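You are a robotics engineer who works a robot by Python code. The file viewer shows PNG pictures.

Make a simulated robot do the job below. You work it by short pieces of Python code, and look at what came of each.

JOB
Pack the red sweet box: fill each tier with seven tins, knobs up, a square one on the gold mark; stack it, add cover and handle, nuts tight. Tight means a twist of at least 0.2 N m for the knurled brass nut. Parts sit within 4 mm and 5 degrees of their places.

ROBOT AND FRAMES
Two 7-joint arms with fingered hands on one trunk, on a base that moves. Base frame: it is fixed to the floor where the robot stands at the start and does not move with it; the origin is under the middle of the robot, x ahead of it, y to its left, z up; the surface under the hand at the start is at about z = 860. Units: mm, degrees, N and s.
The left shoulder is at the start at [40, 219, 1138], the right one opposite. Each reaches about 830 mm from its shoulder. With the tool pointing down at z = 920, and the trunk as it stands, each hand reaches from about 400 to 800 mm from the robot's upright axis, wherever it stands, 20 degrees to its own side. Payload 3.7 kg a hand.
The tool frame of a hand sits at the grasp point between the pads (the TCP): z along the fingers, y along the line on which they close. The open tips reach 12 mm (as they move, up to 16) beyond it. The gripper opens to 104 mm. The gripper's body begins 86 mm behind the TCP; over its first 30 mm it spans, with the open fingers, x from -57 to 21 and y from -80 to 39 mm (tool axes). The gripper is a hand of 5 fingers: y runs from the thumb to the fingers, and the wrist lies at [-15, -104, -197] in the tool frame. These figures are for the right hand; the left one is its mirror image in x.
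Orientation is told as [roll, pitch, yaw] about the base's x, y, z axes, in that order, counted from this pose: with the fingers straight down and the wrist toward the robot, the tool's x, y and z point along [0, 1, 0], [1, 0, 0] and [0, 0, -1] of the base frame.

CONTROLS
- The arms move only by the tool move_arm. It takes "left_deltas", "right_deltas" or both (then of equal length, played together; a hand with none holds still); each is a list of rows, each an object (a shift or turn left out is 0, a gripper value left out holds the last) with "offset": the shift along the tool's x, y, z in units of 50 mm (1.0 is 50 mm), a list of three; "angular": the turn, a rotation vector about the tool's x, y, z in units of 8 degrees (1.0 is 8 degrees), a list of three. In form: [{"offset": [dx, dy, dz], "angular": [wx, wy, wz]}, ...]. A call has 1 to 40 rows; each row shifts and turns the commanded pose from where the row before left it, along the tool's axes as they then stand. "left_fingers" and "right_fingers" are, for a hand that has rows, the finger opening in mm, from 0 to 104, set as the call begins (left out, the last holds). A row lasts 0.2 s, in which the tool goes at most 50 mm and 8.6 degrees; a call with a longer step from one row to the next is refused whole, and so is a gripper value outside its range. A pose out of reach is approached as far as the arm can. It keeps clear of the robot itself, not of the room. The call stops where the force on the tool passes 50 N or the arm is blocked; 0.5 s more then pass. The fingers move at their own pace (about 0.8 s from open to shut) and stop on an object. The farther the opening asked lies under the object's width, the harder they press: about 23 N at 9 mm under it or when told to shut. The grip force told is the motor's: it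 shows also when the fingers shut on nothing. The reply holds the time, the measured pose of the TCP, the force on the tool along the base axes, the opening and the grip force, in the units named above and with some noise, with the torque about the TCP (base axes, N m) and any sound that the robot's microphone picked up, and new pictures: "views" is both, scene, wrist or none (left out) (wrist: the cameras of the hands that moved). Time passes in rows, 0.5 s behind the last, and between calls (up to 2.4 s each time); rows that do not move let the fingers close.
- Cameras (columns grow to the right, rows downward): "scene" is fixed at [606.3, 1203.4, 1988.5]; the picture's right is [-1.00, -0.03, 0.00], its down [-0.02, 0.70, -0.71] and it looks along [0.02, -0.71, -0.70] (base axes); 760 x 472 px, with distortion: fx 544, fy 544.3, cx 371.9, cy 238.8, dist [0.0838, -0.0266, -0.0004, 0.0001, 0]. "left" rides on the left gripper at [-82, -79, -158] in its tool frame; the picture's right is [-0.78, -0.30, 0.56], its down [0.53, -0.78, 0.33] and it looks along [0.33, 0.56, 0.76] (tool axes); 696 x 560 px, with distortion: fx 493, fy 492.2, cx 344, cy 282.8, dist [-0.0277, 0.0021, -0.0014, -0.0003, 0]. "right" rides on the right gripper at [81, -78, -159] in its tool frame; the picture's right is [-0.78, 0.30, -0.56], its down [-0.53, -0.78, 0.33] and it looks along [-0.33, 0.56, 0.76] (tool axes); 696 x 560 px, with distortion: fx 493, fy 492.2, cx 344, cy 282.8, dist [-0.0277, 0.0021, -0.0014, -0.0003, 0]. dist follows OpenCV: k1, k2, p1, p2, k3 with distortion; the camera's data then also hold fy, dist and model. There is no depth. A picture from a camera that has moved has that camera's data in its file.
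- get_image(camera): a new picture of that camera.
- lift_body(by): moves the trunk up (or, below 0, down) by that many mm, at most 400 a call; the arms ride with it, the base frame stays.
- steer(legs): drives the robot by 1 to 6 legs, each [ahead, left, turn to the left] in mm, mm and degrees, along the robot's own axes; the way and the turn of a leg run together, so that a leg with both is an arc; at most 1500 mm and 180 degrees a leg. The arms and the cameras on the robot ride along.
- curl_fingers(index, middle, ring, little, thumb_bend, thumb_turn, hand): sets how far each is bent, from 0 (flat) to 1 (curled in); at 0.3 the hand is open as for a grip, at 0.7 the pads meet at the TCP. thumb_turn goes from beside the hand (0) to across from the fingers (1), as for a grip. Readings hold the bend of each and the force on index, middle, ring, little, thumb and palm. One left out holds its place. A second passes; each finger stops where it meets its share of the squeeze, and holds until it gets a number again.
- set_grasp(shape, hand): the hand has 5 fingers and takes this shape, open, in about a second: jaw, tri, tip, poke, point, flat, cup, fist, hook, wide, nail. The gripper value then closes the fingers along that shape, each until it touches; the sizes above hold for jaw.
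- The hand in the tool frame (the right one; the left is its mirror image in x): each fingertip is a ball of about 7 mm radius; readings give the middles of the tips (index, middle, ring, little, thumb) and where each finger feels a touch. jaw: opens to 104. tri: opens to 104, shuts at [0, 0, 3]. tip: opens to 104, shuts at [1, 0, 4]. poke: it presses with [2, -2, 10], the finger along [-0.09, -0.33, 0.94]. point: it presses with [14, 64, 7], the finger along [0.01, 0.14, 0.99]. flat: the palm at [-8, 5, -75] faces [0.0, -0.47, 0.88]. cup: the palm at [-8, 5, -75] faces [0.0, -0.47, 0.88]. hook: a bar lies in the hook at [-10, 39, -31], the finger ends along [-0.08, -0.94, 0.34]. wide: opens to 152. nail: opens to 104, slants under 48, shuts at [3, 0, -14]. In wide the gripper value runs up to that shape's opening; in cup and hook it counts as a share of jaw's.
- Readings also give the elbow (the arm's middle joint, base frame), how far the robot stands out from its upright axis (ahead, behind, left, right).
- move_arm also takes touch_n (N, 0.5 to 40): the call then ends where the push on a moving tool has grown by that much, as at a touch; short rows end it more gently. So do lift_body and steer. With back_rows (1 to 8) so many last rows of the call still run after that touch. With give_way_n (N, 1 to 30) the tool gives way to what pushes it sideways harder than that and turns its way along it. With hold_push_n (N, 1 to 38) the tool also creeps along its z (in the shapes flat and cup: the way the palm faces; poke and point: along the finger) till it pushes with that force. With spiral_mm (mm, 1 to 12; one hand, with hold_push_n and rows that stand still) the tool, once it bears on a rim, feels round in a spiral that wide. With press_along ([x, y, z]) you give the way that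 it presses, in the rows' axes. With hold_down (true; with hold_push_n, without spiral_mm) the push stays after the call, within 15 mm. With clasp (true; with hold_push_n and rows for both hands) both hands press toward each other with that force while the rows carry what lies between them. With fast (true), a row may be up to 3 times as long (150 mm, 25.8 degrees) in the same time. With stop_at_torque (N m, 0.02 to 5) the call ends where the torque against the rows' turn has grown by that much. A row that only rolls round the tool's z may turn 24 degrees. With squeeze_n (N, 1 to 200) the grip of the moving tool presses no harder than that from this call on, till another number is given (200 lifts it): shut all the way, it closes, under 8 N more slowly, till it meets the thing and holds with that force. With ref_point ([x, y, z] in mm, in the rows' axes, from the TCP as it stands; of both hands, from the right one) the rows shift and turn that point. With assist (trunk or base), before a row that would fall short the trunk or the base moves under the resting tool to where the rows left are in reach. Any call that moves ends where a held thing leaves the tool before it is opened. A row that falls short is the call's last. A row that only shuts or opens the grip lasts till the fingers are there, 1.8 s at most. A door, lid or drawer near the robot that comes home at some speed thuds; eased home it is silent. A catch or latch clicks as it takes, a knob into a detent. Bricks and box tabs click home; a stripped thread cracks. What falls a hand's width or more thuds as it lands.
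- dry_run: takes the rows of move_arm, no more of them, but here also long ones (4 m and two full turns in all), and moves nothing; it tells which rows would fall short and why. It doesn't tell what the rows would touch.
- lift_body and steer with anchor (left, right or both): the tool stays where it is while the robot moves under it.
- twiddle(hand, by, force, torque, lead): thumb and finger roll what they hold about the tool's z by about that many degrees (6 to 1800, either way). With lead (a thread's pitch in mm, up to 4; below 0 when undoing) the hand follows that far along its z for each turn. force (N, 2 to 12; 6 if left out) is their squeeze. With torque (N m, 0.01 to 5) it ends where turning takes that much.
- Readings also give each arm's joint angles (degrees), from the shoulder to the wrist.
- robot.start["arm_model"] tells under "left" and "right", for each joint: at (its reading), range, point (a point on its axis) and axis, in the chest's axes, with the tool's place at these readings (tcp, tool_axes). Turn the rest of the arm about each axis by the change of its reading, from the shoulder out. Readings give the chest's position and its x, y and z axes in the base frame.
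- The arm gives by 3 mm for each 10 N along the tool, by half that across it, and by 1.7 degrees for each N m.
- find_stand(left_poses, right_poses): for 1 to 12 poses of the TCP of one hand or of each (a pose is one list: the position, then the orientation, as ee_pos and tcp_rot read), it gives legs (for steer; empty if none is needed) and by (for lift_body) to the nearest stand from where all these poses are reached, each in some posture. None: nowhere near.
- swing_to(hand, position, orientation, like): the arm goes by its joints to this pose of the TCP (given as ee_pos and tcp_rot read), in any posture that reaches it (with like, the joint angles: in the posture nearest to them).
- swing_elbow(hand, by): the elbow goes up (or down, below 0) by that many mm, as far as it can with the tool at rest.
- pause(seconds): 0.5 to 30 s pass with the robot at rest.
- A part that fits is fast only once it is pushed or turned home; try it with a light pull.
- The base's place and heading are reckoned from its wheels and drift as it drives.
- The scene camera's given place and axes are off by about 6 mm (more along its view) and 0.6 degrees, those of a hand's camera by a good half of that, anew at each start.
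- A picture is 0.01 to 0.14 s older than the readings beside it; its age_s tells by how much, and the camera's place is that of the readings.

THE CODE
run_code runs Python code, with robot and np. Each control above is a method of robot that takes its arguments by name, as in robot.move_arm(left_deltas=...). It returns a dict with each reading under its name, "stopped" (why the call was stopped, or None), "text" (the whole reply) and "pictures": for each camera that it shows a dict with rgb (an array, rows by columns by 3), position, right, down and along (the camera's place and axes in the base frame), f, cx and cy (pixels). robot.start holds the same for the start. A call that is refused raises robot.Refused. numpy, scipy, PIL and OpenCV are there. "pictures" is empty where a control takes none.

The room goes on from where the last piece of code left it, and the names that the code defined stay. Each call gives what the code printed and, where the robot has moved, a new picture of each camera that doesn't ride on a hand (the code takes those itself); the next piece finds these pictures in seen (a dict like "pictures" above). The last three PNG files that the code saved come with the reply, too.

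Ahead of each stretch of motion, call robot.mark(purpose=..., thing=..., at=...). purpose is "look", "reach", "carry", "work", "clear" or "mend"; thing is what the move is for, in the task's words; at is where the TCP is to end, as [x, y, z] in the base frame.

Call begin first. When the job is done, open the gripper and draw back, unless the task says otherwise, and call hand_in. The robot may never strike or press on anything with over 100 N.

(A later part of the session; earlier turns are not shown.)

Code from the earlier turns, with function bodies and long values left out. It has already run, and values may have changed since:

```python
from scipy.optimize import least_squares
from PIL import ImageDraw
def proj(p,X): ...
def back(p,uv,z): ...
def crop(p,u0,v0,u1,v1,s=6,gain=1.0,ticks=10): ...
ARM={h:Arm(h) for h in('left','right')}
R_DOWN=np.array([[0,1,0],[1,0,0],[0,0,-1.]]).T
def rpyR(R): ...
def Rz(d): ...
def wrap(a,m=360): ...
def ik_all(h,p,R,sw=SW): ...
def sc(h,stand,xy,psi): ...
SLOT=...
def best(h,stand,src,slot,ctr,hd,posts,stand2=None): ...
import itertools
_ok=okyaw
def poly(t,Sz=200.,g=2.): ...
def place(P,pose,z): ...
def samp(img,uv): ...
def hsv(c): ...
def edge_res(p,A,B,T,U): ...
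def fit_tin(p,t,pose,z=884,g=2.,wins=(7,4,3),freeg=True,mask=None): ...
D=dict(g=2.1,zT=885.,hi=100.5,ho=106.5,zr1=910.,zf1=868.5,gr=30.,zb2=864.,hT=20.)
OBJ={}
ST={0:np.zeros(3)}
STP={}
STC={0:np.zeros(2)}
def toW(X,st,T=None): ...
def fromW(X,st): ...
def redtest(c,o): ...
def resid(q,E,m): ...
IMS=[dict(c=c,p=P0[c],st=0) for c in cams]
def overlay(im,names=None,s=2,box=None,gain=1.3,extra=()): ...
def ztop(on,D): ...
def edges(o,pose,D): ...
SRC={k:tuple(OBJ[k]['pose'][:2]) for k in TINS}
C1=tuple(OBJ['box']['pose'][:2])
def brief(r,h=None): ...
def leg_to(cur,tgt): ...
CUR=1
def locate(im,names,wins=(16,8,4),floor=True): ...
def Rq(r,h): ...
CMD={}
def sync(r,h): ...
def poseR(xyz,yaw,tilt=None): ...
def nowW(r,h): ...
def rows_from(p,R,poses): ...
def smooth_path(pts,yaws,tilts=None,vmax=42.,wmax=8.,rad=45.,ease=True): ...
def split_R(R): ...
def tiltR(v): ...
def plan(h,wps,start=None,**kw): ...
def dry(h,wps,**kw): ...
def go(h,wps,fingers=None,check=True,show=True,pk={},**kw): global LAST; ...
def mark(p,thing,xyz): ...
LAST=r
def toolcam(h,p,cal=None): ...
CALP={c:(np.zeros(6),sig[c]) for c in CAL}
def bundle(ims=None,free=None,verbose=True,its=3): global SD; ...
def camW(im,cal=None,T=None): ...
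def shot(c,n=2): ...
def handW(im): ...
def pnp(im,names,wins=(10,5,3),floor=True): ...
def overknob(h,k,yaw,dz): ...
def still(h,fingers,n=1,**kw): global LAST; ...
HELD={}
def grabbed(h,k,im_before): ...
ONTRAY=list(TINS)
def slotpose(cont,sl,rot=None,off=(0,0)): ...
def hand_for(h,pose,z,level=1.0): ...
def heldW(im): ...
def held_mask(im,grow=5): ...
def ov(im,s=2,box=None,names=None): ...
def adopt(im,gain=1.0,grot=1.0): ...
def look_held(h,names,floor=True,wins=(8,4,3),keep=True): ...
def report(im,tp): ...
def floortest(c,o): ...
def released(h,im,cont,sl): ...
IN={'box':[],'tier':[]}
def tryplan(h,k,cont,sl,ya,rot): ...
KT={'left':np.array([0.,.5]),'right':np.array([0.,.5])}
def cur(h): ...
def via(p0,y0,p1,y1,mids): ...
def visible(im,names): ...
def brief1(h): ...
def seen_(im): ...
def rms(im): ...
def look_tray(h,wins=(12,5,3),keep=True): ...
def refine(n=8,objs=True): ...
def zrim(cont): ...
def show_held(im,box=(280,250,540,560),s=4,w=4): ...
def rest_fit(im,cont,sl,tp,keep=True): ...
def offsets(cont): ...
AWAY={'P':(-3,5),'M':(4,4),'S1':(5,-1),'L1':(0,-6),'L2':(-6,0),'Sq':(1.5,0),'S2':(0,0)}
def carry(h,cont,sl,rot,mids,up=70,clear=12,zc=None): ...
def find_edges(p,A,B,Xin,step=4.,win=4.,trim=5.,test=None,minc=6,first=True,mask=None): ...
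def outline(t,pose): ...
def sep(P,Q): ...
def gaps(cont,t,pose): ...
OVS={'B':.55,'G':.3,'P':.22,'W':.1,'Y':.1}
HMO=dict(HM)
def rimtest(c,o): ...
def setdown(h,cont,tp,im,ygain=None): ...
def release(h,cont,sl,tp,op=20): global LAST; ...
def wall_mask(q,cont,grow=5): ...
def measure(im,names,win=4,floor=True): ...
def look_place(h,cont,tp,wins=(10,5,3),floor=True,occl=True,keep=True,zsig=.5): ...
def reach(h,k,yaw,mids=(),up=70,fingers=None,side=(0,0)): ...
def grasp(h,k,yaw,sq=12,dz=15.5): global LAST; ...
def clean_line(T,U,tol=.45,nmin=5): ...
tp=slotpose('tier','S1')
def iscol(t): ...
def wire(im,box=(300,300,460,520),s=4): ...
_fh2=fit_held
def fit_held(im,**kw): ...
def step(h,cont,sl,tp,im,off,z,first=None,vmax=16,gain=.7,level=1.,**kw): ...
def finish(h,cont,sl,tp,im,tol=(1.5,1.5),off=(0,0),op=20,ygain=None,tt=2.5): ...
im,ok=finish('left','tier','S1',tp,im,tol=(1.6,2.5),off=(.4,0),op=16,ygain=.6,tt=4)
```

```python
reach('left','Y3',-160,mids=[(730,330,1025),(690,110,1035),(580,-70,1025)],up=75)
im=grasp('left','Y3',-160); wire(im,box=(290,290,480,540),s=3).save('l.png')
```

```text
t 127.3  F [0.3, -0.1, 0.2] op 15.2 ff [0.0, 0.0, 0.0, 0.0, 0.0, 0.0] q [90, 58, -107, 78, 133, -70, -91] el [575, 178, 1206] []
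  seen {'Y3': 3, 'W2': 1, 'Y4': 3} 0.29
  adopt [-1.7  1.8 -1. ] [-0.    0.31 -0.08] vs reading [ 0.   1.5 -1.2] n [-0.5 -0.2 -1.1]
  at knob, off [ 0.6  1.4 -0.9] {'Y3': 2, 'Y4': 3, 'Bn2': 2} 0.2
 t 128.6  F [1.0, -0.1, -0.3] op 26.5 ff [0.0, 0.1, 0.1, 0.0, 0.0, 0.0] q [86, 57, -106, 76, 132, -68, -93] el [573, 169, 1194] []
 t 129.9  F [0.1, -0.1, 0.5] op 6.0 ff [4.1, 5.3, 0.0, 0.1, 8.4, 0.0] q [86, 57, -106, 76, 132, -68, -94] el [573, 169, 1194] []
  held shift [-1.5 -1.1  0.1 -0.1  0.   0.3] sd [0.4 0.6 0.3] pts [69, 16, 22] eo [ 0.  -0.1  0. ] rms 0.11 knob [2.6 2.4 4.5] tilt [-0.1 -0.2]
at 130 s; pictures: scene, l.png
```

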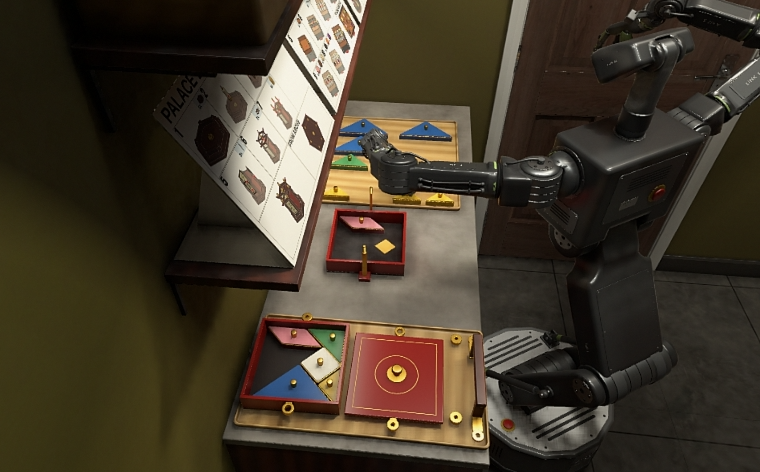

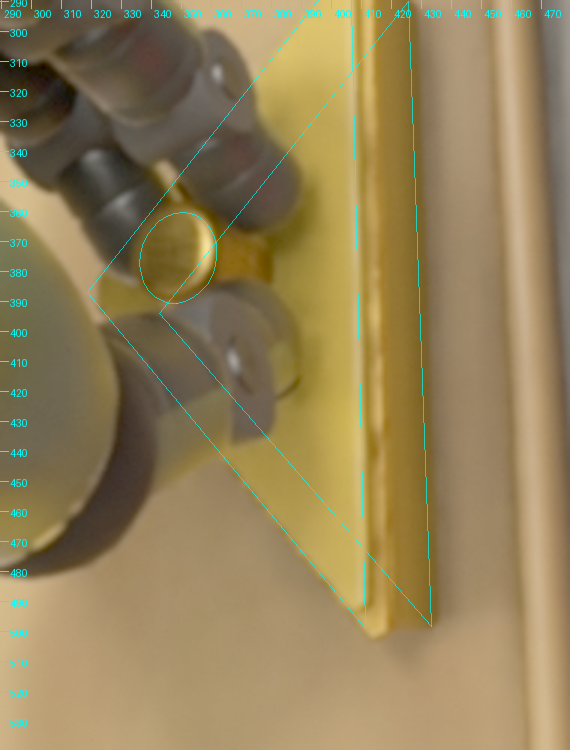

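```python
AWAY['S2']=(1.5,.7)
im,tp=carry('left','tier','S2',180,[(610,-40,1045),(715,130,1045),(775,330,1025)],up=125,clear=2); wire(im,box=(290,230,480,540),s=3).save('l.png')
bundle(verbose=False); offsets('tier'); tp=slotpose('tier','S2'); report(im,tp); print(gaps('tier','Y',tp)); ov(im,s=1).save('r.png')
```

```text
t 136.5  F [0.4, 0.1, -0.4] op 4.6 ff [4.9, 7.9, 0.1, 0.0, 10.3, 0.1] q [106, 130, -102, 80, 57, -59, 41] el [401, 495, 1162] []
  held shift [-0.4 -0.2  0.2 -0.2 -0.1  1.6] sd [0.4 0.6 0.3] pts [64, 18, 18] eo [-0.5 -0.4 -0.3] rms 0.13 knob [2.7 2.8 4.4] tilt [-0.4 -0.2]
  tin off [ 1.92 -1.24] yaw 1.5 z 934.4 tilt [-0.  -0.7] seen {'tier_L1': 2, 'tier_P': 3, 'tier_M': 1, 'tier_Sq': 2, 'tier_S1': 2, 'tier': 6} res 0.47
  tier_L1 [ 0.4 -0.4] -0.83
  tier_P [0.  0.7] -1.42
  tier_M [ 1.  -0.9] -0.37
  tier_Sq [-0.8 -1.6] -0.42
  tier_S1 [-0.6  1.4] 0.15
  tin off [ 1.93 -1.25] yaw 1.48 z 934.5 tilt [-0.  -0.7] seen {'tier_L1': 2, 'tier_P': 3, 'tier_M': 1, 'tier_Sq': 2, 'tier_S1': 2, 'tier': 6} res 0.38
{'wall': 52.2, 'L1': 6.8, 'P': 1.2, 'M': 7.1, 'Sq': 2.8}
at 137 s; pictures: scene, l.png, r.png
```

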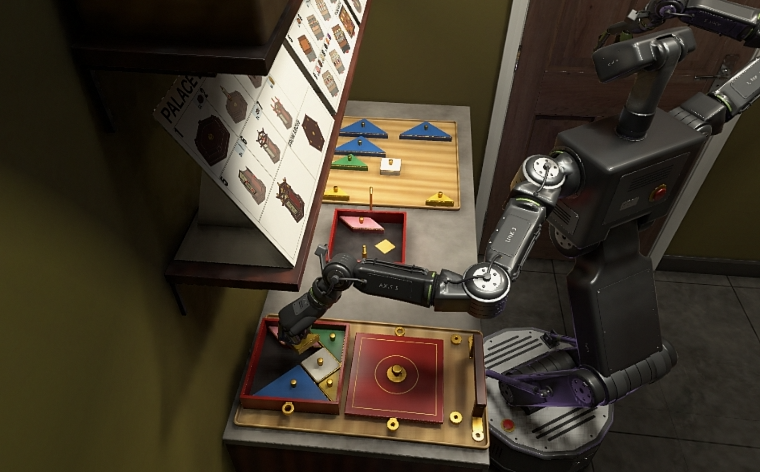

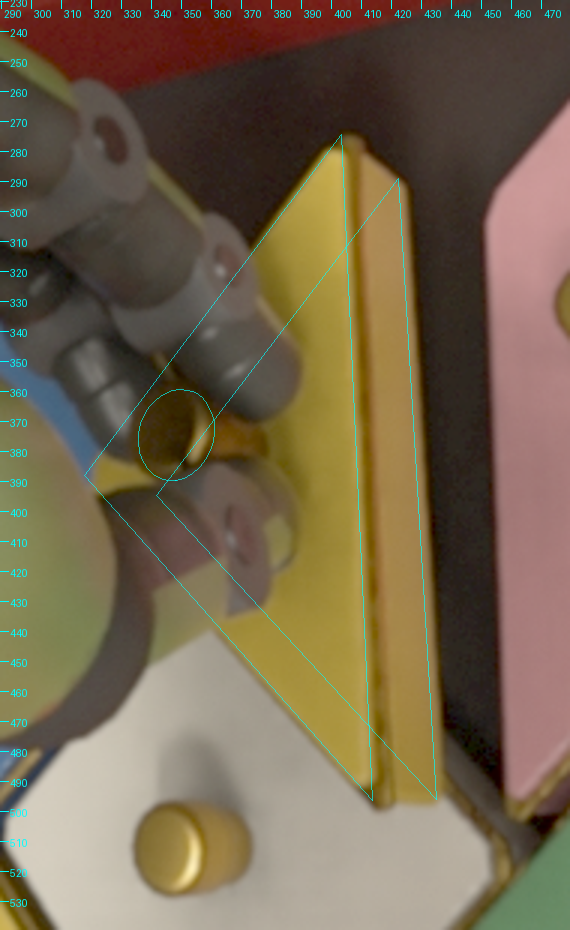

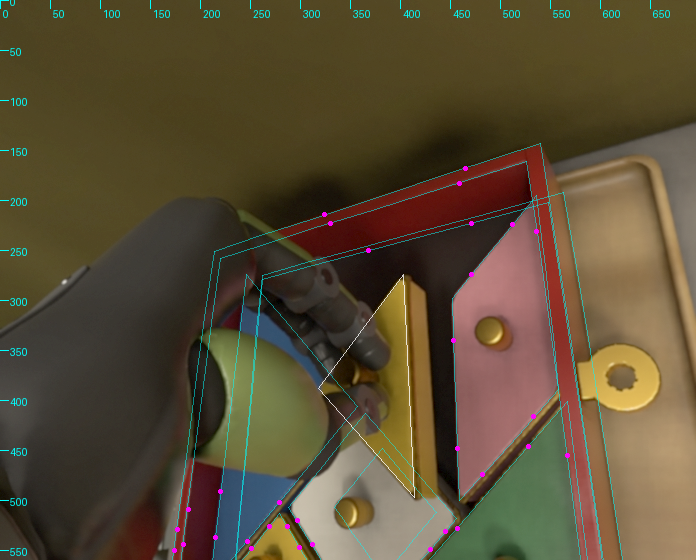

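```python
from scipy.optimize import minimize
def bestpose(cont,sl,rot=None,w=.15):
    t=SLOT[sl][2]; tp=slotpose(cont,sl,rot); b=OBJ[cont]['pose']; Rb=Rz(b[2])[:2,:2]
    others=[(outline(OBJ[k]['t'],OBJ[k]['pose']),0) for k in IN[cont]]+[(outline(SLOT[s_][2],slotpose(cont,s_)),0) for s_ in SLOT if s_!=sl and cont+'_'+s_ not in IN[cont]]
    def g(x):
        P=outline(t,tp+np.r_[Rb@x[:2],x[2]]); L=(P-b[:2])@Rb
        return np.array([sep(P,Q) for Q,_ in others]+list(D['hi']-L.max(0)+.7)+list(D['hi']+L.min(0)+.7))
    r=minimize(lambda x:np.log(np.exp(-g(x)*2).sum())/2+w*(x@x)/2,np.zeros(3),method='Nelder-Mead',options=dict(initial_simplex=np.r_[np.zeros((1,3)),np.eye(3)*.5]))
    p=tp+np.r_[Rb@r.x[:2],r.x[2]]; print('  best',r.x.round(2),gaps(cont,t,p)); return p
tp=bestpose('tier','S2')
im=step('left','tier','S2',tp,im,(3,2),ztop('tier',D)+6,first=((3,2),ztop('tier',D)+34),gain=.7,vmax=12)
```

```text
best [ 0.36  0.74 -0.47] {'wall': 52.6, 'L1': 6.1, 'P': 2.3, 'M': 8.1, 'Sq': 2.6}
  adopt [ 0.1 -2.3 -0.2] [ 0.34  0.08 -0.12] vs reading [ 1.   0.5 -2.1] n [0.1 0.4 1.1]
 t 137.9  F [0.2, 0.7, -0.7] op 4.6 ff [5.0, 7.8, 0.0, 0.0, 10.3, 0.1] q [109, 130, -109, 76, 58, -52, 38] el [404, 494, 1151] []
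  held shift [ 0.7  0.1  0.3 -0.7  0.3  0.3] sd [0.4 0.6 0.3] pts [47, 17, 24] eo [-0.7 -0.5 -0.4] rms 0.12 knob [2.9 2.3 4.4] tilt [-0.9 -0.8]
  tin off [2.59 2.71] yaw 0.34 z 896.6 tilt [-0.2 -0.7] seen {'tier_L1': 1, 'tier_P': 2, 'tier_M': 1, 'tier_Sq': 2, 'tier_S1': 1, 'tier': 3} res 0.41
  gaps {'wall': 52.9, 'L1': 3.3, 'P': 4.9, 'M': 11.7, 'Sq': 2.4}
at 138 s; pictures: scene
```

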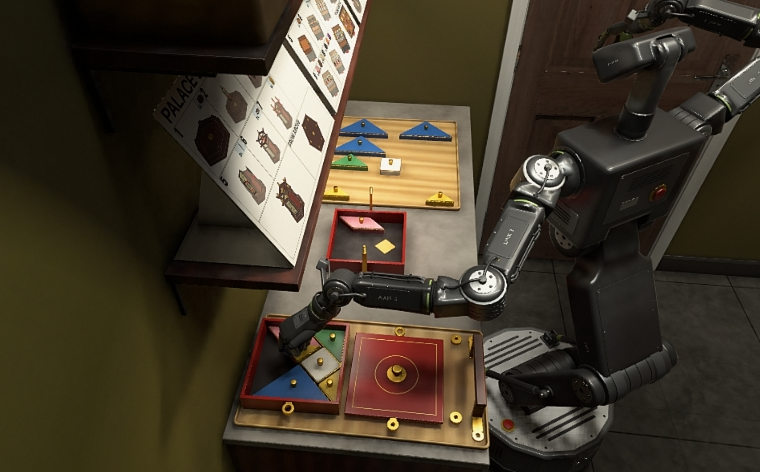

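```python
im,ok=finish('left','tier','S2',tp,im,tol=(1.2,1.5),off=(-.2,-.2),op=19); ov(im,s=1).save('l.png')
if ok: bundle(verbose=False); offsets('tier'); print(gaps('tier','B',slotpose('tier','L2')))
```

```text
adopt [0.2 0.6 0.1] [ 0.01  0.16 -0.12] vs reading [ 0.  -0.5 -0.9] n [-0.4 -0.5  0.6]
 t 139.1  F [-0.1, -0.2, 1.1] op 4.6 ff [5.1, 7.8, 0.0, 0.0, 10.3, 0.0] q [109, 130, -110, 77, 58, -51, 39] el [401, 493, 1144] []
  held shift [-0.5 -0.4  0.2  0.7 -0.  -0.5] sd [0.4 0.6 0.3] pts [63, 17, 24] eo [-0.4 -0.3 -0.2] rms 0.11 knob [3.2 3.  4.4] tilt [-0.3 -0.5]
  tin off [0.5  0.75] yaw -0.17 z 888.9 tilt [-0.1  0.5] seen {'tier_L1': 1, 'tier_P': 2, 'tier_M': 1, 'tier_Sq': 3, 'tier_S1': 2, 'tier': 3} res 0.44
  adopt [-0.   0.3  1.5] [-0.13 -0.05  0.31] vs reading [ 0.6  0.1 -0.4] n [-0.2  0.  -0.6]
  gaps {'wall': 53.0, 'L1': 5.5, 'P': 3.0, 'M': 8.7, 'Sq': 2.2}
NOT RELEASED
at 139 s; pictures: scene, l.png
```

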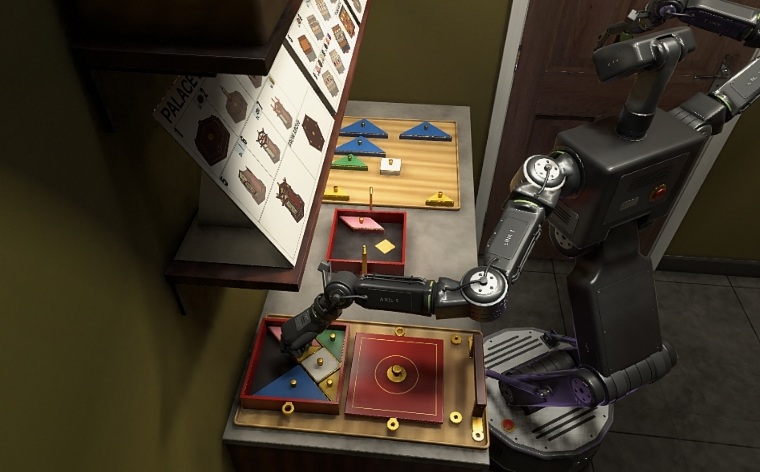

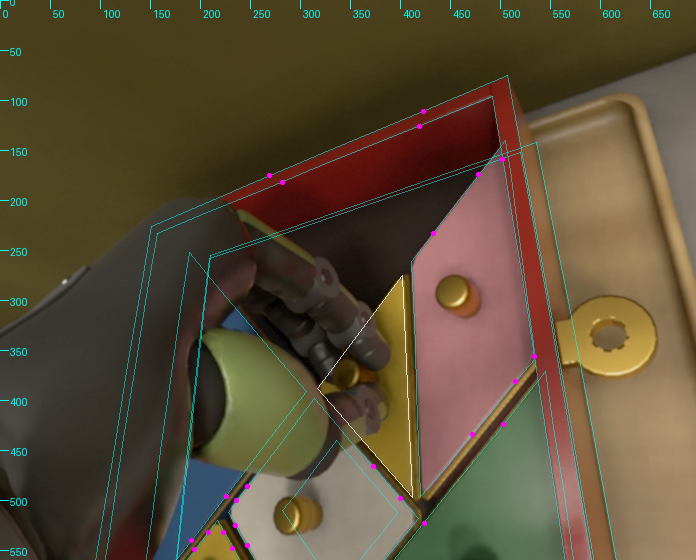

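```python
print({k:round(v,2) for k,v in D.items()},ztop('tier',D))
p0,y0,t0=cur('left'); go('left',[(p0+[-.8,-.8,0],y0,t0)],pk=dict(ease=False),show=False); brief1('left')
im=release('left','tier','S2',tp,19)
bundle(verbose=False); offsets('tier'); print(gaps('tier','B',slotpose('tier','L2'))); _=bestpose('tier','L2')
```

```text
{'g': 2.28, 'zT': 884.12, 'hi': 100.39, 'ho': 107.35, 'zr1': 908.15, 'zf1': 866.74, 'gr': 30.04, 'zb2': 863.8, 'hT': 20.41, 'z0': 860.45} 890.495200637341
 t 139.7  F [0.1, -0.2, 1.1] op 4.6 ff [5.3, 8.1, 0.0, 0.0, 9.8, 0.0] q [109, 130, -110, 77, 58, -51, 39] el [401, 493, 1144] []
 t 141.0  F [0.7, -0.1, 0.8] op 19.4 ff [0.0, 0.2, 0.0, 0.0, 0.1, 0.0] q [109, 130, -110, 77, 58, -52, 39] el [400, 494, 1145] []
  held shift [ 0.4  0.8  1.1 -0.5  0.2  0.1] sd [0.3 0.6 0.2] pts [60, 21, 25] eo [-0.3 -0.3 -0.2] rms 0.1 knob [2.6 2.3 3.3] tilt [-0.6 -0.8]
  tin off [-1.04 -0.3 ] yaw -0.1 z 889.6 tilt [-0.3  0.1] seen {'tier_L1': 1, 'tier_P': 2, 'tier_M': 1, 'tier_Sq': 2, 'tier_S1': 2, 'tier': 3} res 0.41
  adopt [-0.2  0.7 -0.5] [-0.16 -0.03 -0.03] vs reading [-0.5  0.1 -0.8] n [-0.3  0.6  0.4]
  rests tier_S2 [-1.04 -0.92] 0.11 edges 1 [ 0. -0.]
  tier_L1 [ 0.4 -0.4] -0.83
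  tier_P [0.1 0.7] -1.39
  tier_M [ 1. -1.] -0.41
  tier_Sq [-0.8 -1.6] -0.43
  tier_S1 [-0.7  1.4] 0.23
  tier_S2 [-0.7 -0.2] -0.35
{'wall': 2.2, 'L1': 1.7, 'P': 3.2, 'Sq': 8.0, 'S2': 4.1}
  best [ 0.36 -0.81  0.  ] {'wall': 1.8, 'L1': 2.5, 'P': 2.8, 'Sq': 8.4, 'S2': 3.8}
at 141 s; pictures: scene
```

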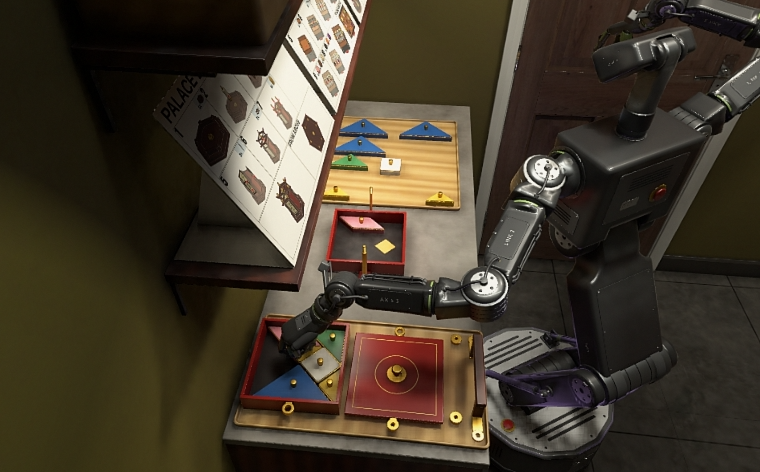

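```python
iS=[i_ for i_ in IMS if i_['c']=='left' and 'tcp' in i_ and abs(split_R(i_['tcp'][1])[0]-77)<12]
q=camW(iS[0]); print(len(iS),q['position'].round(0))
crop(q,0,0,696,330,s=2,gain=2.2,ticks=50).save('l.png')
print('leg foot',back(q,np.array([415,180.]),0).round(0))
for z in (700,750,900): print(z,'desk edge',back(q,np.array([[243,5],[120,158],[5,300.]]),z).round(0).tolist())
for z in (0,300,450): print(z,'bin',back(q,np.array([[330,187],[283,232],[375,240.]]),z).round(0).tolist())
print('scene bottom on floor',back(camW(IMS[0]),np.array([[500,471],[630,471],[759,471.]]),0).round(0).tolist())
```

```text
4 [ 780.  460. 1118.]
leg foot [ 895. 1450.    0.]
700 desk edge [[875.0, 1445.0, 700.0], [491.0, 1457.0, 700.0], [65.0, 1483.0, 700.0]]
750 desk edge [[863.0, 1327.0, 750.0], [525.0, 1338.0, 750.0], [151.0, 1360.0, 750.0]]
900 desk edge [[829.0, 973.0, 900.0], [629.0, 979.0, 900.0], [407.0, 993.0, 900.0]]
0 bin [[702.0, 1708.0, 0.0], [479.0, 1735.0, 0.0], [687.0, 1405.0, 0.0]]
300 bin [[723.0, 1373.0, 300.0], [559.0, 1393.0, 300.0], [712.0, 1152.0, 300.0]]
450 bin [[733.0, 1205.0, 450.0], [600.0, 1222.0, 450.0], [724.0, 1025.0, 450.0]]
scene bottom on floor [[167.0, 353.0, 0.0], [-293.0, 332.0, -0.0], [-740.0, 309.0, 0.0]]
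at 141 s; pictures: l.png
```

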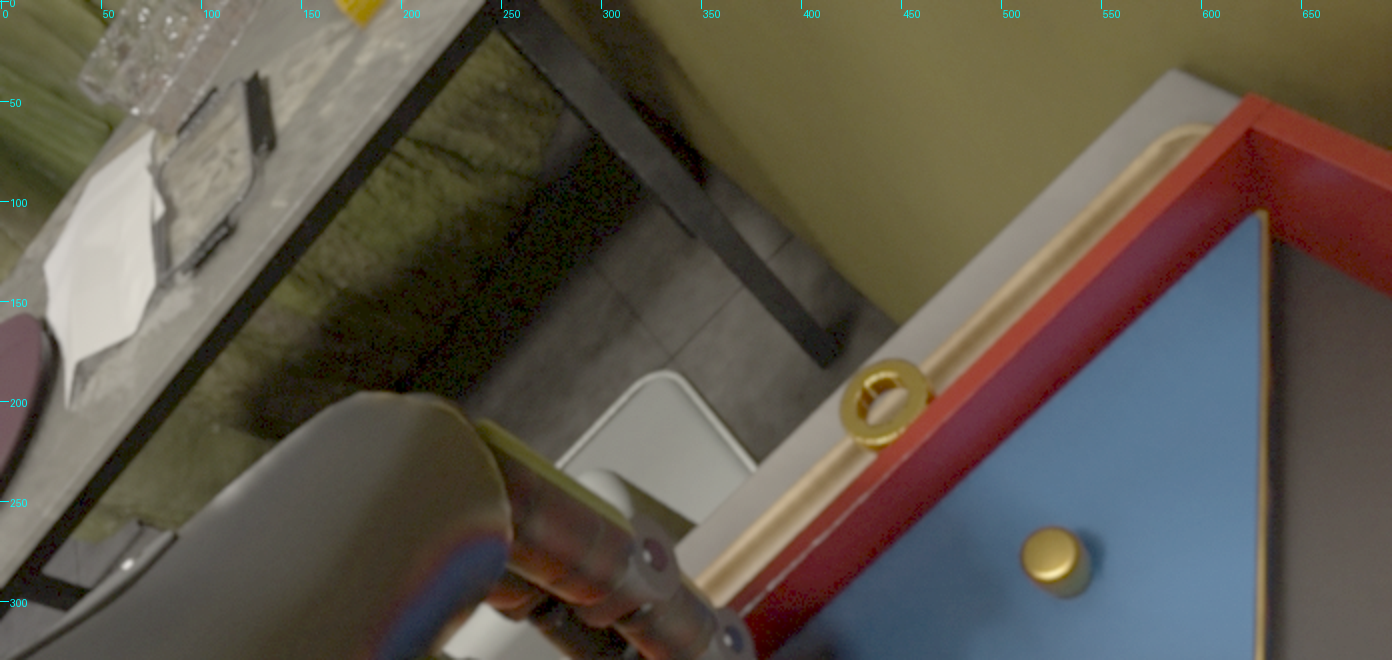

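```python
def baseW():
    b=LAST['robot x, y, heading']; return np.r_[toW([b[0],b[1],0],CUR)[:2],b[2]+ST[CUR][2]]
def bodyW(v): b=baseW(); return Rz(b[2])@np.array(v,float)+[b[0],b[1],0]
p0,y0,t0=cur('left'); pk_=bodyW((380,350,1090)); hd=baseW()[2]
mark('clear','upper tier',pk_)
go('left',[(p0+[0,0,80],y0)]+via(p0+[0,0,80],y0,pk_,hd+10,[(720,260,1070)]),show=False); brief1('left'); print(baseW())
# joint-space path of the right arm to its working posture
A=ARM['right']; q0=np.array(LAST['right_joint angles'])
for tgt,yaw in (((450,-330,-130),-10),((480,-300,-100),0),((520,-330,-100),-10),((560,-300,-100),-10)):
    Qs,m,el,d=ik_all('right',np.array(tgt,float),Rz(yaw)@R_DOWN,np.array([45,60,75.]))
    for i in range(3):
        q1=Qs[0,i]; P=np.array([A.fk(q0+(q1-q0)*t)[0] for t in np.linspace(0,1,21)]); a,b=P[0],P[-1]; u=(b-a)/np.linalg.norm(b-a); s_=np.clip((P-a)@u,0,np.linalg.norm(b-a)); dev=np.linalg.norm(P-a-s_[:,None]*u,axis=1)
        print(tgt,q1.round(0),'dev',dev.max().round(0),'min z',P[:,2].min().round(0),'max r',np.hypot(P[:,0],P[:,1]).max().round(0),P[10].round(0))
```

```text
t 145.5  F [-0.4, 0.5, 0.9] op 18.8 ff [0.0, 0.1, 0.1, 0.0, 0.0, 0.1] q [96, 89, -79, 133, 72, -80, 54] el [551, 349, 1219] []
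[ 47.84855752 150.91227905 -62.24923441]
(450, -330, -130) [  41.   51.  -10.  122.   49. -109.   38.] dev 281.0 min z -130.0 max r 704.0 [ 450. -390.  279.]
(450, -330, -130) [ 47.  63. -24. 122.  57. -98.  46.] dev 259.0 min z -130.0 max r 692.0 [ 466. -360.  259.]
(450, -330, -130) [ 68.  73. -51. 122.  64. -87.  53.] dev 236.0 min z -130.0 max r 680.0 [ 475. -344.  233.]
(480, -300, -100) [  53.   49.  -19.  115.   54. -107.   32.] dev 299.0 min z -100.0 max r 723.0 [ 455. -414.  288.]
(480, -300, -100) [ 62.  59. -35. 115.  63. -96.  39.] dev 278.0 min z -100.0 max r 710.0 [ 471. -385.  270.]
(480, -300, -100) [ 83.  68. -62. 115.  70. -84.  44.] dev 255.0 min z -100.0 max r 697.0 [ 480. -368.  246.]
(520, -330, -100) [  57.   47.  -22.  105.   46. -106.   34.] dev 322.0 min z -100.0 max r 760.0 [ 464. -449.  291.]
(520, -330, -100) [ 67.  57. -40. 105.  56. -96.  41.] dev 301.0 min z -100.0 max r 750.0 [ 483. -425.  272.]
(520, -330, -100) [ 85.  64. -65. 105.  65. -85.  47.] dev 277.0 min z -100.0 max r 738.0 [ 496. -407.  245.]
(560, -300, -100) [  63.   40.  -29.   97.   42. -104.   34.] dev 331.0 min z -100.0 max r 785.0 [ 480. -475.  279.]
(560, -300, -100) [ 72.  49. -46.  97.  53. -95.  42.] dev 311.0 min z -100.0 max r 775.0 [ 500. -451.  260.]
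(560, -300, -100) [ 87.  55. -68.  97.  62. -85.  48.] dev 288.0 min z -100.0 max r 762.0 [ 516. -429.  235.]
at 146 s; pictures: scene
```

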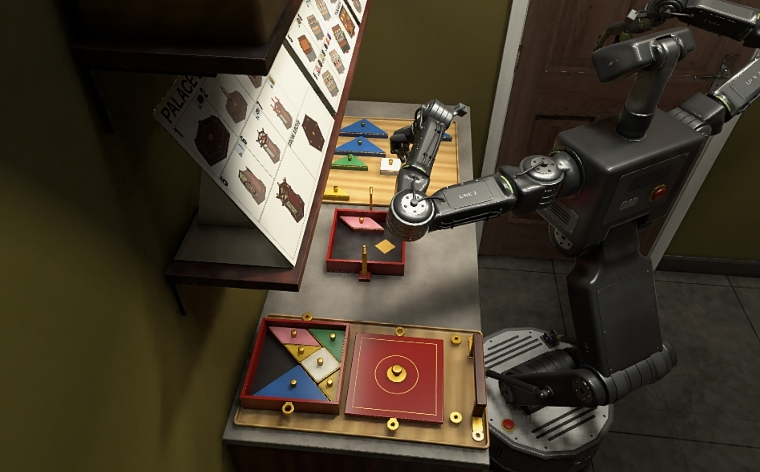

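```python
mark('reach','large blue tin for the lower tier',(685,-512,900))
for tgt,like in (((450,-330,1090),[55,66,-35,122,60,-94,49]),((450,-330,1090),[68,73,-51,122,64,-87,53]),((420,-330,1120),[60,75,-45,126,66,-92,55])):
    p,R=poseR(bodyW(tgt),baseW()[2]-10)
    try:
        LAST=robot.swing_to(hand='right',position=[float(x) for x in p],orientation=[float(x) for x in rpyR(R)],like=like); brief(LAST); CMD['right']=(p,R); break
    except robot.Refused as e: print('refused',e)
```

```text
t 151.1 stopped: None base [48.6, 148.9, -61.1] chest [47.7, 147.7, 1215.0]
  left [540.0, -17.9, 1090.1] [0.1, -0.1, -51.1] F [-0.3, 0.5, 0.2] M [-0.03, -0.02, -0.02] op 18.8 grip 0.1 q [96, 89, -79, 134, 72, -80, 54] el [546, 356, 1223]
  right [-22.7, -404.3, 1089.1] [-0.1, -0.3, -71.1] F [0.5, 1.1, 0.1] M [-0.01, -0.01, 0.01] op 102.0 grip 0.0 q [54, 67, -31, 123, 60, -95, 50] el [-318, -235, 1148]
at 151 s; pictures: scene
```

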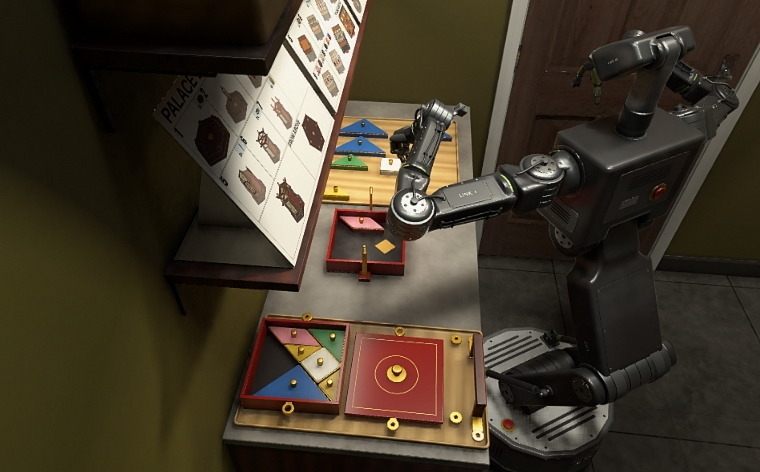

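```python
def okyaw(h,slot,psi,posts):
    ok=_ok(h,slot,psi,posts)
    if slot=='S1': ok&=abs(abs(wrap(psi))-84)<=9
    if slot=='M': ok&=abs(abs(wrap(psi))-46)<=5
    if slot=='L2': ok&=abs(wrap(psi))>=20
    return ok
res=[]
for y in range(-120,91,30):
  for th in range(10,51,5):
    st=(33+0.068*y,y,th,90); d={(sl,s_):best('right',st,s_,sl,C1,-2.4,True) for sl in SLOT for s_ in ONTRAY if s_[0]==SLOT[sl][2] and sl!='P'}
    for s_ in ('Bf1','Bf2','Bn2'):
        ps=np.arange(55,121,5.); v=sc('right',st,SRC[s_],ps); d['L22',s_]=(round(v.max()),int(ps[v.argmax()]),0)
    for ys in (('Y1','Y4'),('Y4','Y1')):
      for b in itertools.permutations(('Bf1','Bf2','Bn2')):
        it=[('S1',ys[0]),('S2',ys[1]),('Sq','W2'),('M','Gf'),('L1',b[0]),('L2',b[1]),('L22',b[2])]; v=[d[k][0] for k in it]
        res.append((min(v)+.03*sum(v),st,{k:d[k] for k in it}))
res.sort(key=lambda r:-r[0])
for r_ in res[:4]: print(r_)
```

```text
(28.240000000000002, (24.84, -120, 40, 90), {('S1', 'Y1'): (49, 0, 90), ('S2', 'Y4'): (28, 175, -5), ('Sq', 'W2'): (35, 70, 25), ('M', 'Gf'): (28, 85, 40), ('L1', 'Bn2'): (23, 30, 30), ('L2', 'Bf1'): (23, 65, -25), ('L22', 'Bf2'): (22, 55, 0)})
(26.91, (24.84, -120, 45, 90), {('S1', 'Y1'): (48, 0, 90), ('S2', 'Y4'): (27, 175, -5), ('Sq', 'W2'): (28, 85, 40), ('M', 'Gf'): (28, 85, 40), ('L1', 'Bn2'): (21, 15, 15), ('L2', 'Bf1'): (24, 65, -25), ('L22', 'Bf2'): (21, 55, 0)})
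(25.58, (24.84, -120, 50, 90), {('S1', 'Y1'): (48, 0, 90), ('S2', 'Y4'): (25, -180, 0), ('Sq', 'W2'): (26, 50, 5), ('M', 'Gf'): (25, 90, 45), ('L1', 'Bn2'): (20, 10, 10), ('L2', 'Bf1'): (22, 65, -25), ('L22', 'Bf2'): (20, 55, 0)})
(25.09, (24.84, -120, 45, 90), {('S1', 'Y1'): (48, 0, 90), ('S2', 'Y4'): (27, 175, -5), ('Sq', 'W2'): (28, 85, 40), ('M', 'Gf'): (28, 85, 40), ('L1', 'Bn2'): (21, 15, 15), ('L2', 'Bf2'): (19, 55, -35), ('L22', 'Bf1'): (32, 65, 0)})
at 151 s; pictures: none, as the robot has not moved
```

```python
def drive(tgt):
    global LAST,CUR
    old=CUR; lg=leg_to(baseW(),tgt); LAST=robot.steer(legs=[lg]); b=np.array(LAST['robot x, y, heading']); CUR=max(ST)+1
    STC[CUR]=b[:2].copy(); ST[CUR]=np.r_[toW([b[0],b[1],0],old)[:2]-b[:2],ST[old][2]]; STP[CUR]=ST[CUR].copy()
    for h in('left','right'): sync(LAST,h)
    print('leg',np.round(lg),'stopped',LAST['stopped'],'base',baseW().round(1),'chest z',LAST['chest position'][2])
mark('reach','large blue tin for the lower tier',(456,-500,900))
drive((22,-120,39))
im=shot('right'); overlay(im,ONTRAY+['box'],s=1).save('r.png'); iml=shot('left'); crop(iml['p'],0,0,696,560,s=1,gain=1.8,ticks=50).save('l.png')
```

```text
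leg [  33. -309.  101.] stopped None base [  22.9 -113.5   37.9] chest z 1216.0
at 156 s; pictures: scene, r.png, l.png
```

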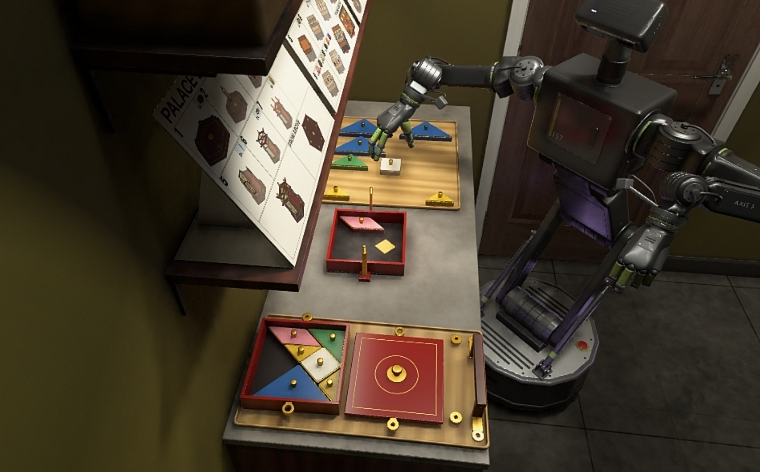

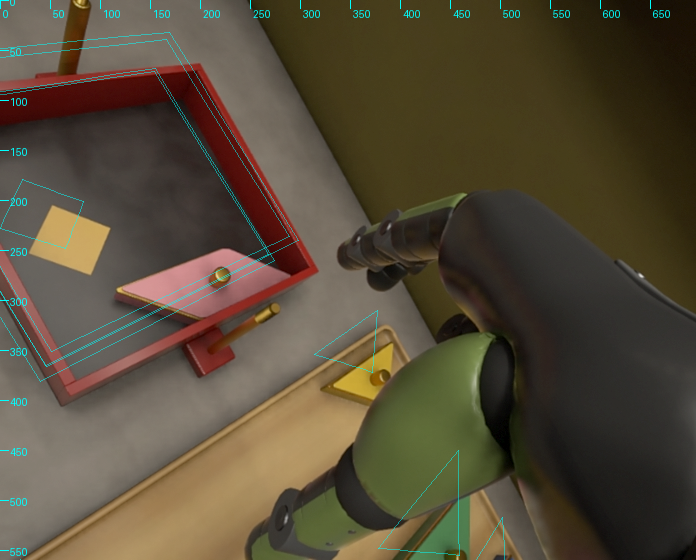

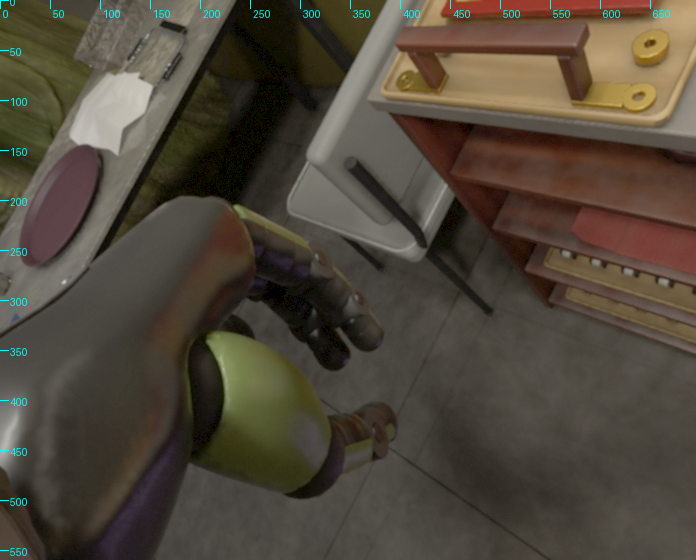

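```python
def stand_from(im,pairs):
    s=least_squares(lambda T:np.concatenate([proj(camW(im,T=T),X)-u for X,u in pairs]+[(T-STP[im['st']])*[.02,.02,.1]]),ST[im['st']]); ST[im['st']]=s.x; print('stand',s.x.round(2),abs(s.fun).max().round(1))
E=edges(OBJ['box'],OBJ['box']['pose'],D)
stand_from(im,[(E[0,0],(199,64)),(E[3,0],(318,271)),(E[16,0],(110,228)),(E[17,0],(52,205)),(E[19,0],(92,275)),(np.r_[OBJ['Y1']['pose'][:2],900.5],(384,376))])
im['mask']=HMO['right']; pnp(im,['box','box_P','Y1','Gf'],wins=(6,3)); IMS.append(im); print(seen_(im),rms(im))
isc=shot('scene',4); measure(isc,['box','tier']+IN['box']+IN['tier']+ONTRAY,win=1.6,floor=True); IMS.append(isc)
bundle(); print(baseW().round(1)); offsets('box'); offsets('tier'); print(OBJ['box']['pose'].round(2),OBJ['tier']['pose'].round(2))
q=camW(iml); print('chair foot',back(q,np.array([[490,312],[380,268.]]),0).round(0),'cabinet foot',back(q,np.array([[550,305],[695,352.]]),0).round(0),'seat',back(q,np.array([[418,258],[290,205.]]),450).round(0),'back',back(q,np.array([[312,155],[352,162.]]),800).round(0))
overlay(im,s=2,box=(0,0,500,560)).save('r.png')
# fingertips as seen by the right camera
tp_=np.array(LAST['right_fingertips'])[[0,1,4]]; I=crop(im['p'],230,220,430,560,s=4,gain=1.8); d=ImageDraw.Draw(I); q=toolcam('right',im['p'])
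for T_ in tp_:
    u=(proj(q,T_)-[230,220]+.5)*4; rr=6.4*493/((T_-q['position'])@q['along'])*4; d.ellipse([u[0]-rr,u[1]-rr,u[0]+rr,u[1]+rr],outline='cyan')
I.save('l.png')
```

```text
stand [-3.04  1.44  1.52] 1.8
{'box_P': 3, 'Gf': 2, 'box': 13} 0.43
n 1116 med 0.16 >1px 27
('cal', 'left') [-4.27 -2.08 -0.44  0.02 -0.3  -0.01] [0.59 0.46 0.86 0.05 0.04 0.06]
('cal', 'right') [ 1.36  0.66  4.19 -0.    0.1  -0.23] [1.42 1.4  1.48 0.1  0.1  0.1 ]
('st', 2) [-3.58  1.1   1.53] [1.97 2.48 0.15]
{'g': 2.26, 'zT': 884.09, 'hi': 100.37, 'ho': 107.31, 'zr1': 908.01, 'zf1': 866.66, 'gr': 30.03, 'zb2': 863.87, 'hT': 20.21, 'z0': 860.28}
[  25.4 -114.9   40.5]
  box_P [1.  0.1] -0.75
  tier_L1 [ 0.5 -0.4] -0.83
  tier_P [0.1 0.7] -1.38
  tier_M [ 1. -1.] -0.42
  tier_Sq [-0.7 -1.6] -0.42
  tier_S1 [-0.7  1.6] 0.21
  tier_S2 [-0.9 -0. ] -0.37
[647.59  85.18  -2.4 ] [795.21 501.1   -3.01]
chair foot [[ 327.  828.    0.]
 [ 355. 1225.    0.]] cabinet foot [[391. 688.   0.]
 [380. 369.   0.]] seat [[ 306.  814.  450.]
 [ 351. 1225.  450.]] back [[323. 820. 800.]
 [321. 741. 800.]]
at 156 s; pictures: r.png, l.png
```

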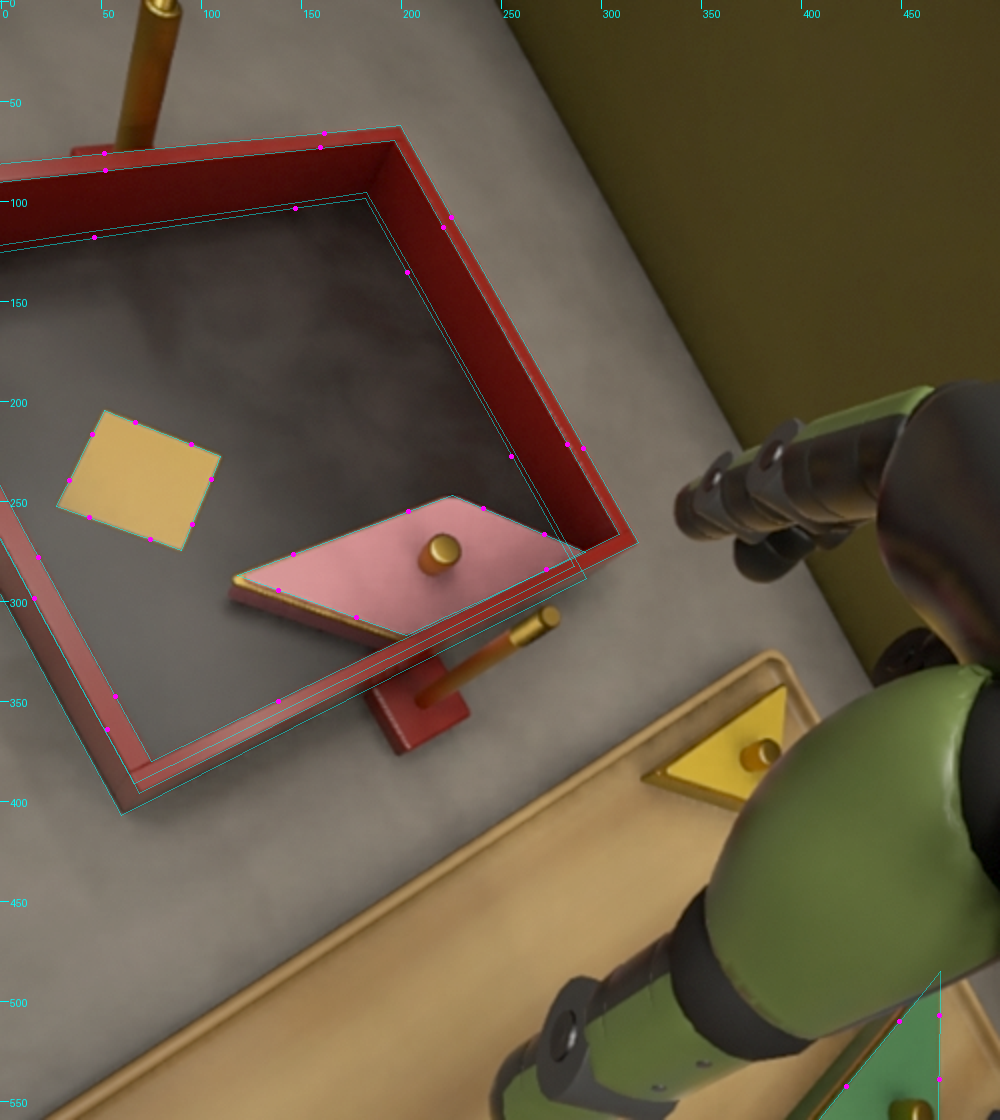

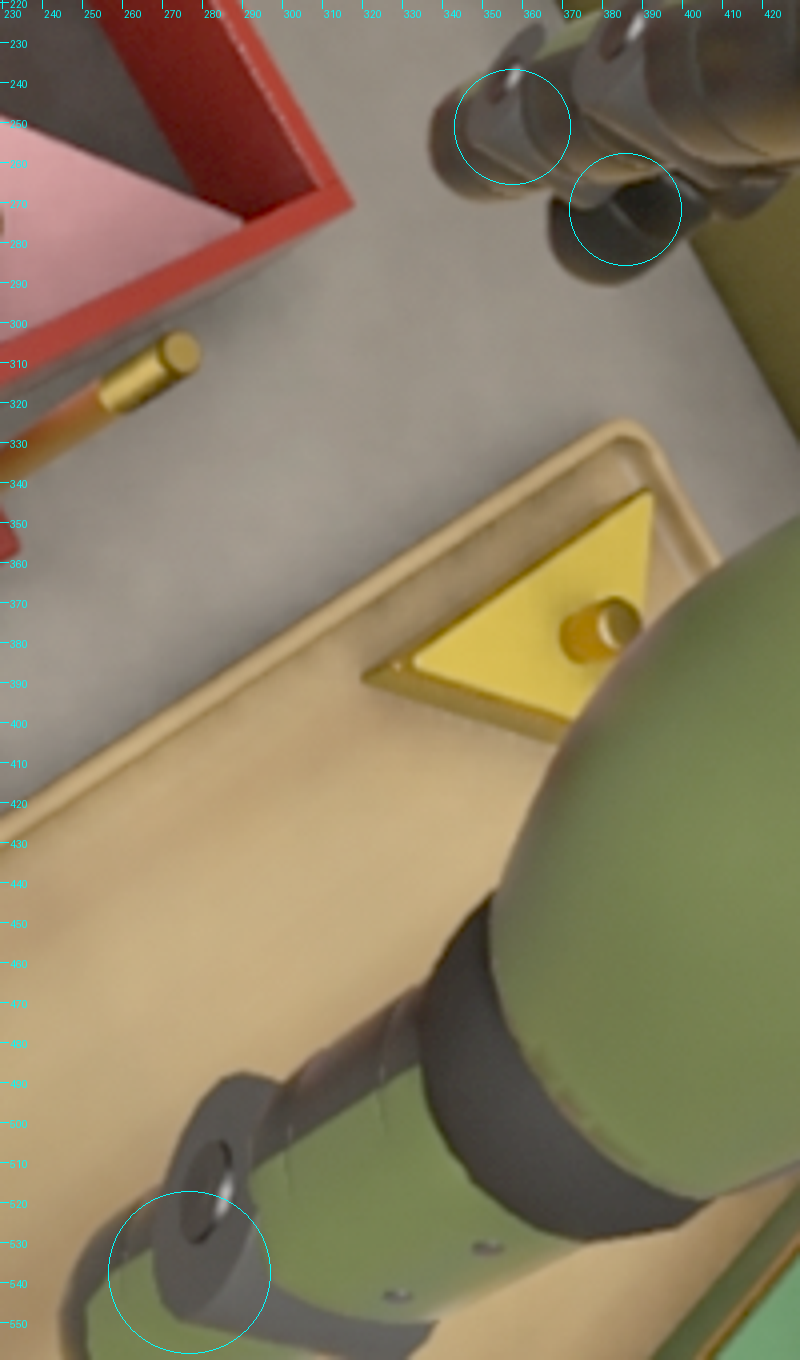

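```python
CALP['right']=(np.array([3.4,-1.2,0,0,0,0]),np.array([1.,1.,3.,.22,.22,.22])); bundle()
adopt(im,gain=.7); KT['right']=np.array([-.5,0.])
for k,sl,ya,rot in (('Bf1','L2',65,-90),('Bn2','L1',25,0),('Gf','M',87,-45),('W2','Sq',70,-45),('Y1','S1',-8,90),('Y4','S2',175,-180)): tryplan('right',k,'box',sl,ya,rot)
reach('right','Bf1',65,mids=[],up=0,fingers=28)
im=look_tray('right',keep=False); print(seen_(im),rms(im),im['n'].round(1)); overlay(im,s=2).save('r.png'); print(LAST['right_fingertips'])
```

```text
n 1116 med 0.16 >1px 27
('cal', 'left') [-4.55 -2.3  -0.91  0.02 -0.29 -0.  ] [0.57 0.45 0.83 0.05 0.04 0.06]
('cal', 'right') [ 3.14 -0.63  4.25  0.01  0.14 -0.21] [0.88 0.88 1.43 0.1  0.1  0.1 ]
('st', 2) [-4.46  0.6   1.54] [1.88 2.38 0.15]
{'g': 2.26, 'zT': 884.72, 'hi': 100.38, 'ho': 107.32, 'zr1': 908.65, 'zf1': 867.29, 'gr': 30.03, 'zb2': 863.85, 'hT': 20.22, 'z0': 860.33}
  adopt [ 1.7 -0.  -0.4] [ 0.03  0.02 -0.06] vs reading [ 1.7 -0.  -0.4] n [ 0. -0. -0.]
Bf1 L2 65 12 every row is in reach
Bn2 L1 25 14 right hand would fall short: row 13, 14 (row 13: joint 1, 2 at its end (1 is at the shoulder); short by 28.0 mm and 0.0 degrees; another posture of the arm reaches the last pose; with assist the robot looks for a place from which the rows are in reach)
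Gf M 87 10 every row is in reach
W2 Sq 70 10 every row is in reach
Y1 S1 -8 11 every row is in reach
Y4 S2 175 21 every row is in reach
 t 159.3  F [-1.0, 0.2, -0.3] op 28.5 ff [0.0, 0.0, 0.0, 0.1, 0.0, 0.1] q [54, 99, -82, 69, 146, -52, -79] el [384, -512, 1237] []
{'Y1': 3, 'Gf': 2, 'W2': 3, 'Bf1': 3} 0.7 [-1.3 -0.7  0.9 -0.1 -0.1 -0. ]
[[9.2, 20.9, 3.4], [-8.8, 21.5, 4.4], [-25.2, -7.2, -55.5], [-36.3, -7.3, -62.1], [0.0, -21.9, 2.9]]
at 159 s; pictures: scene, r.png
```

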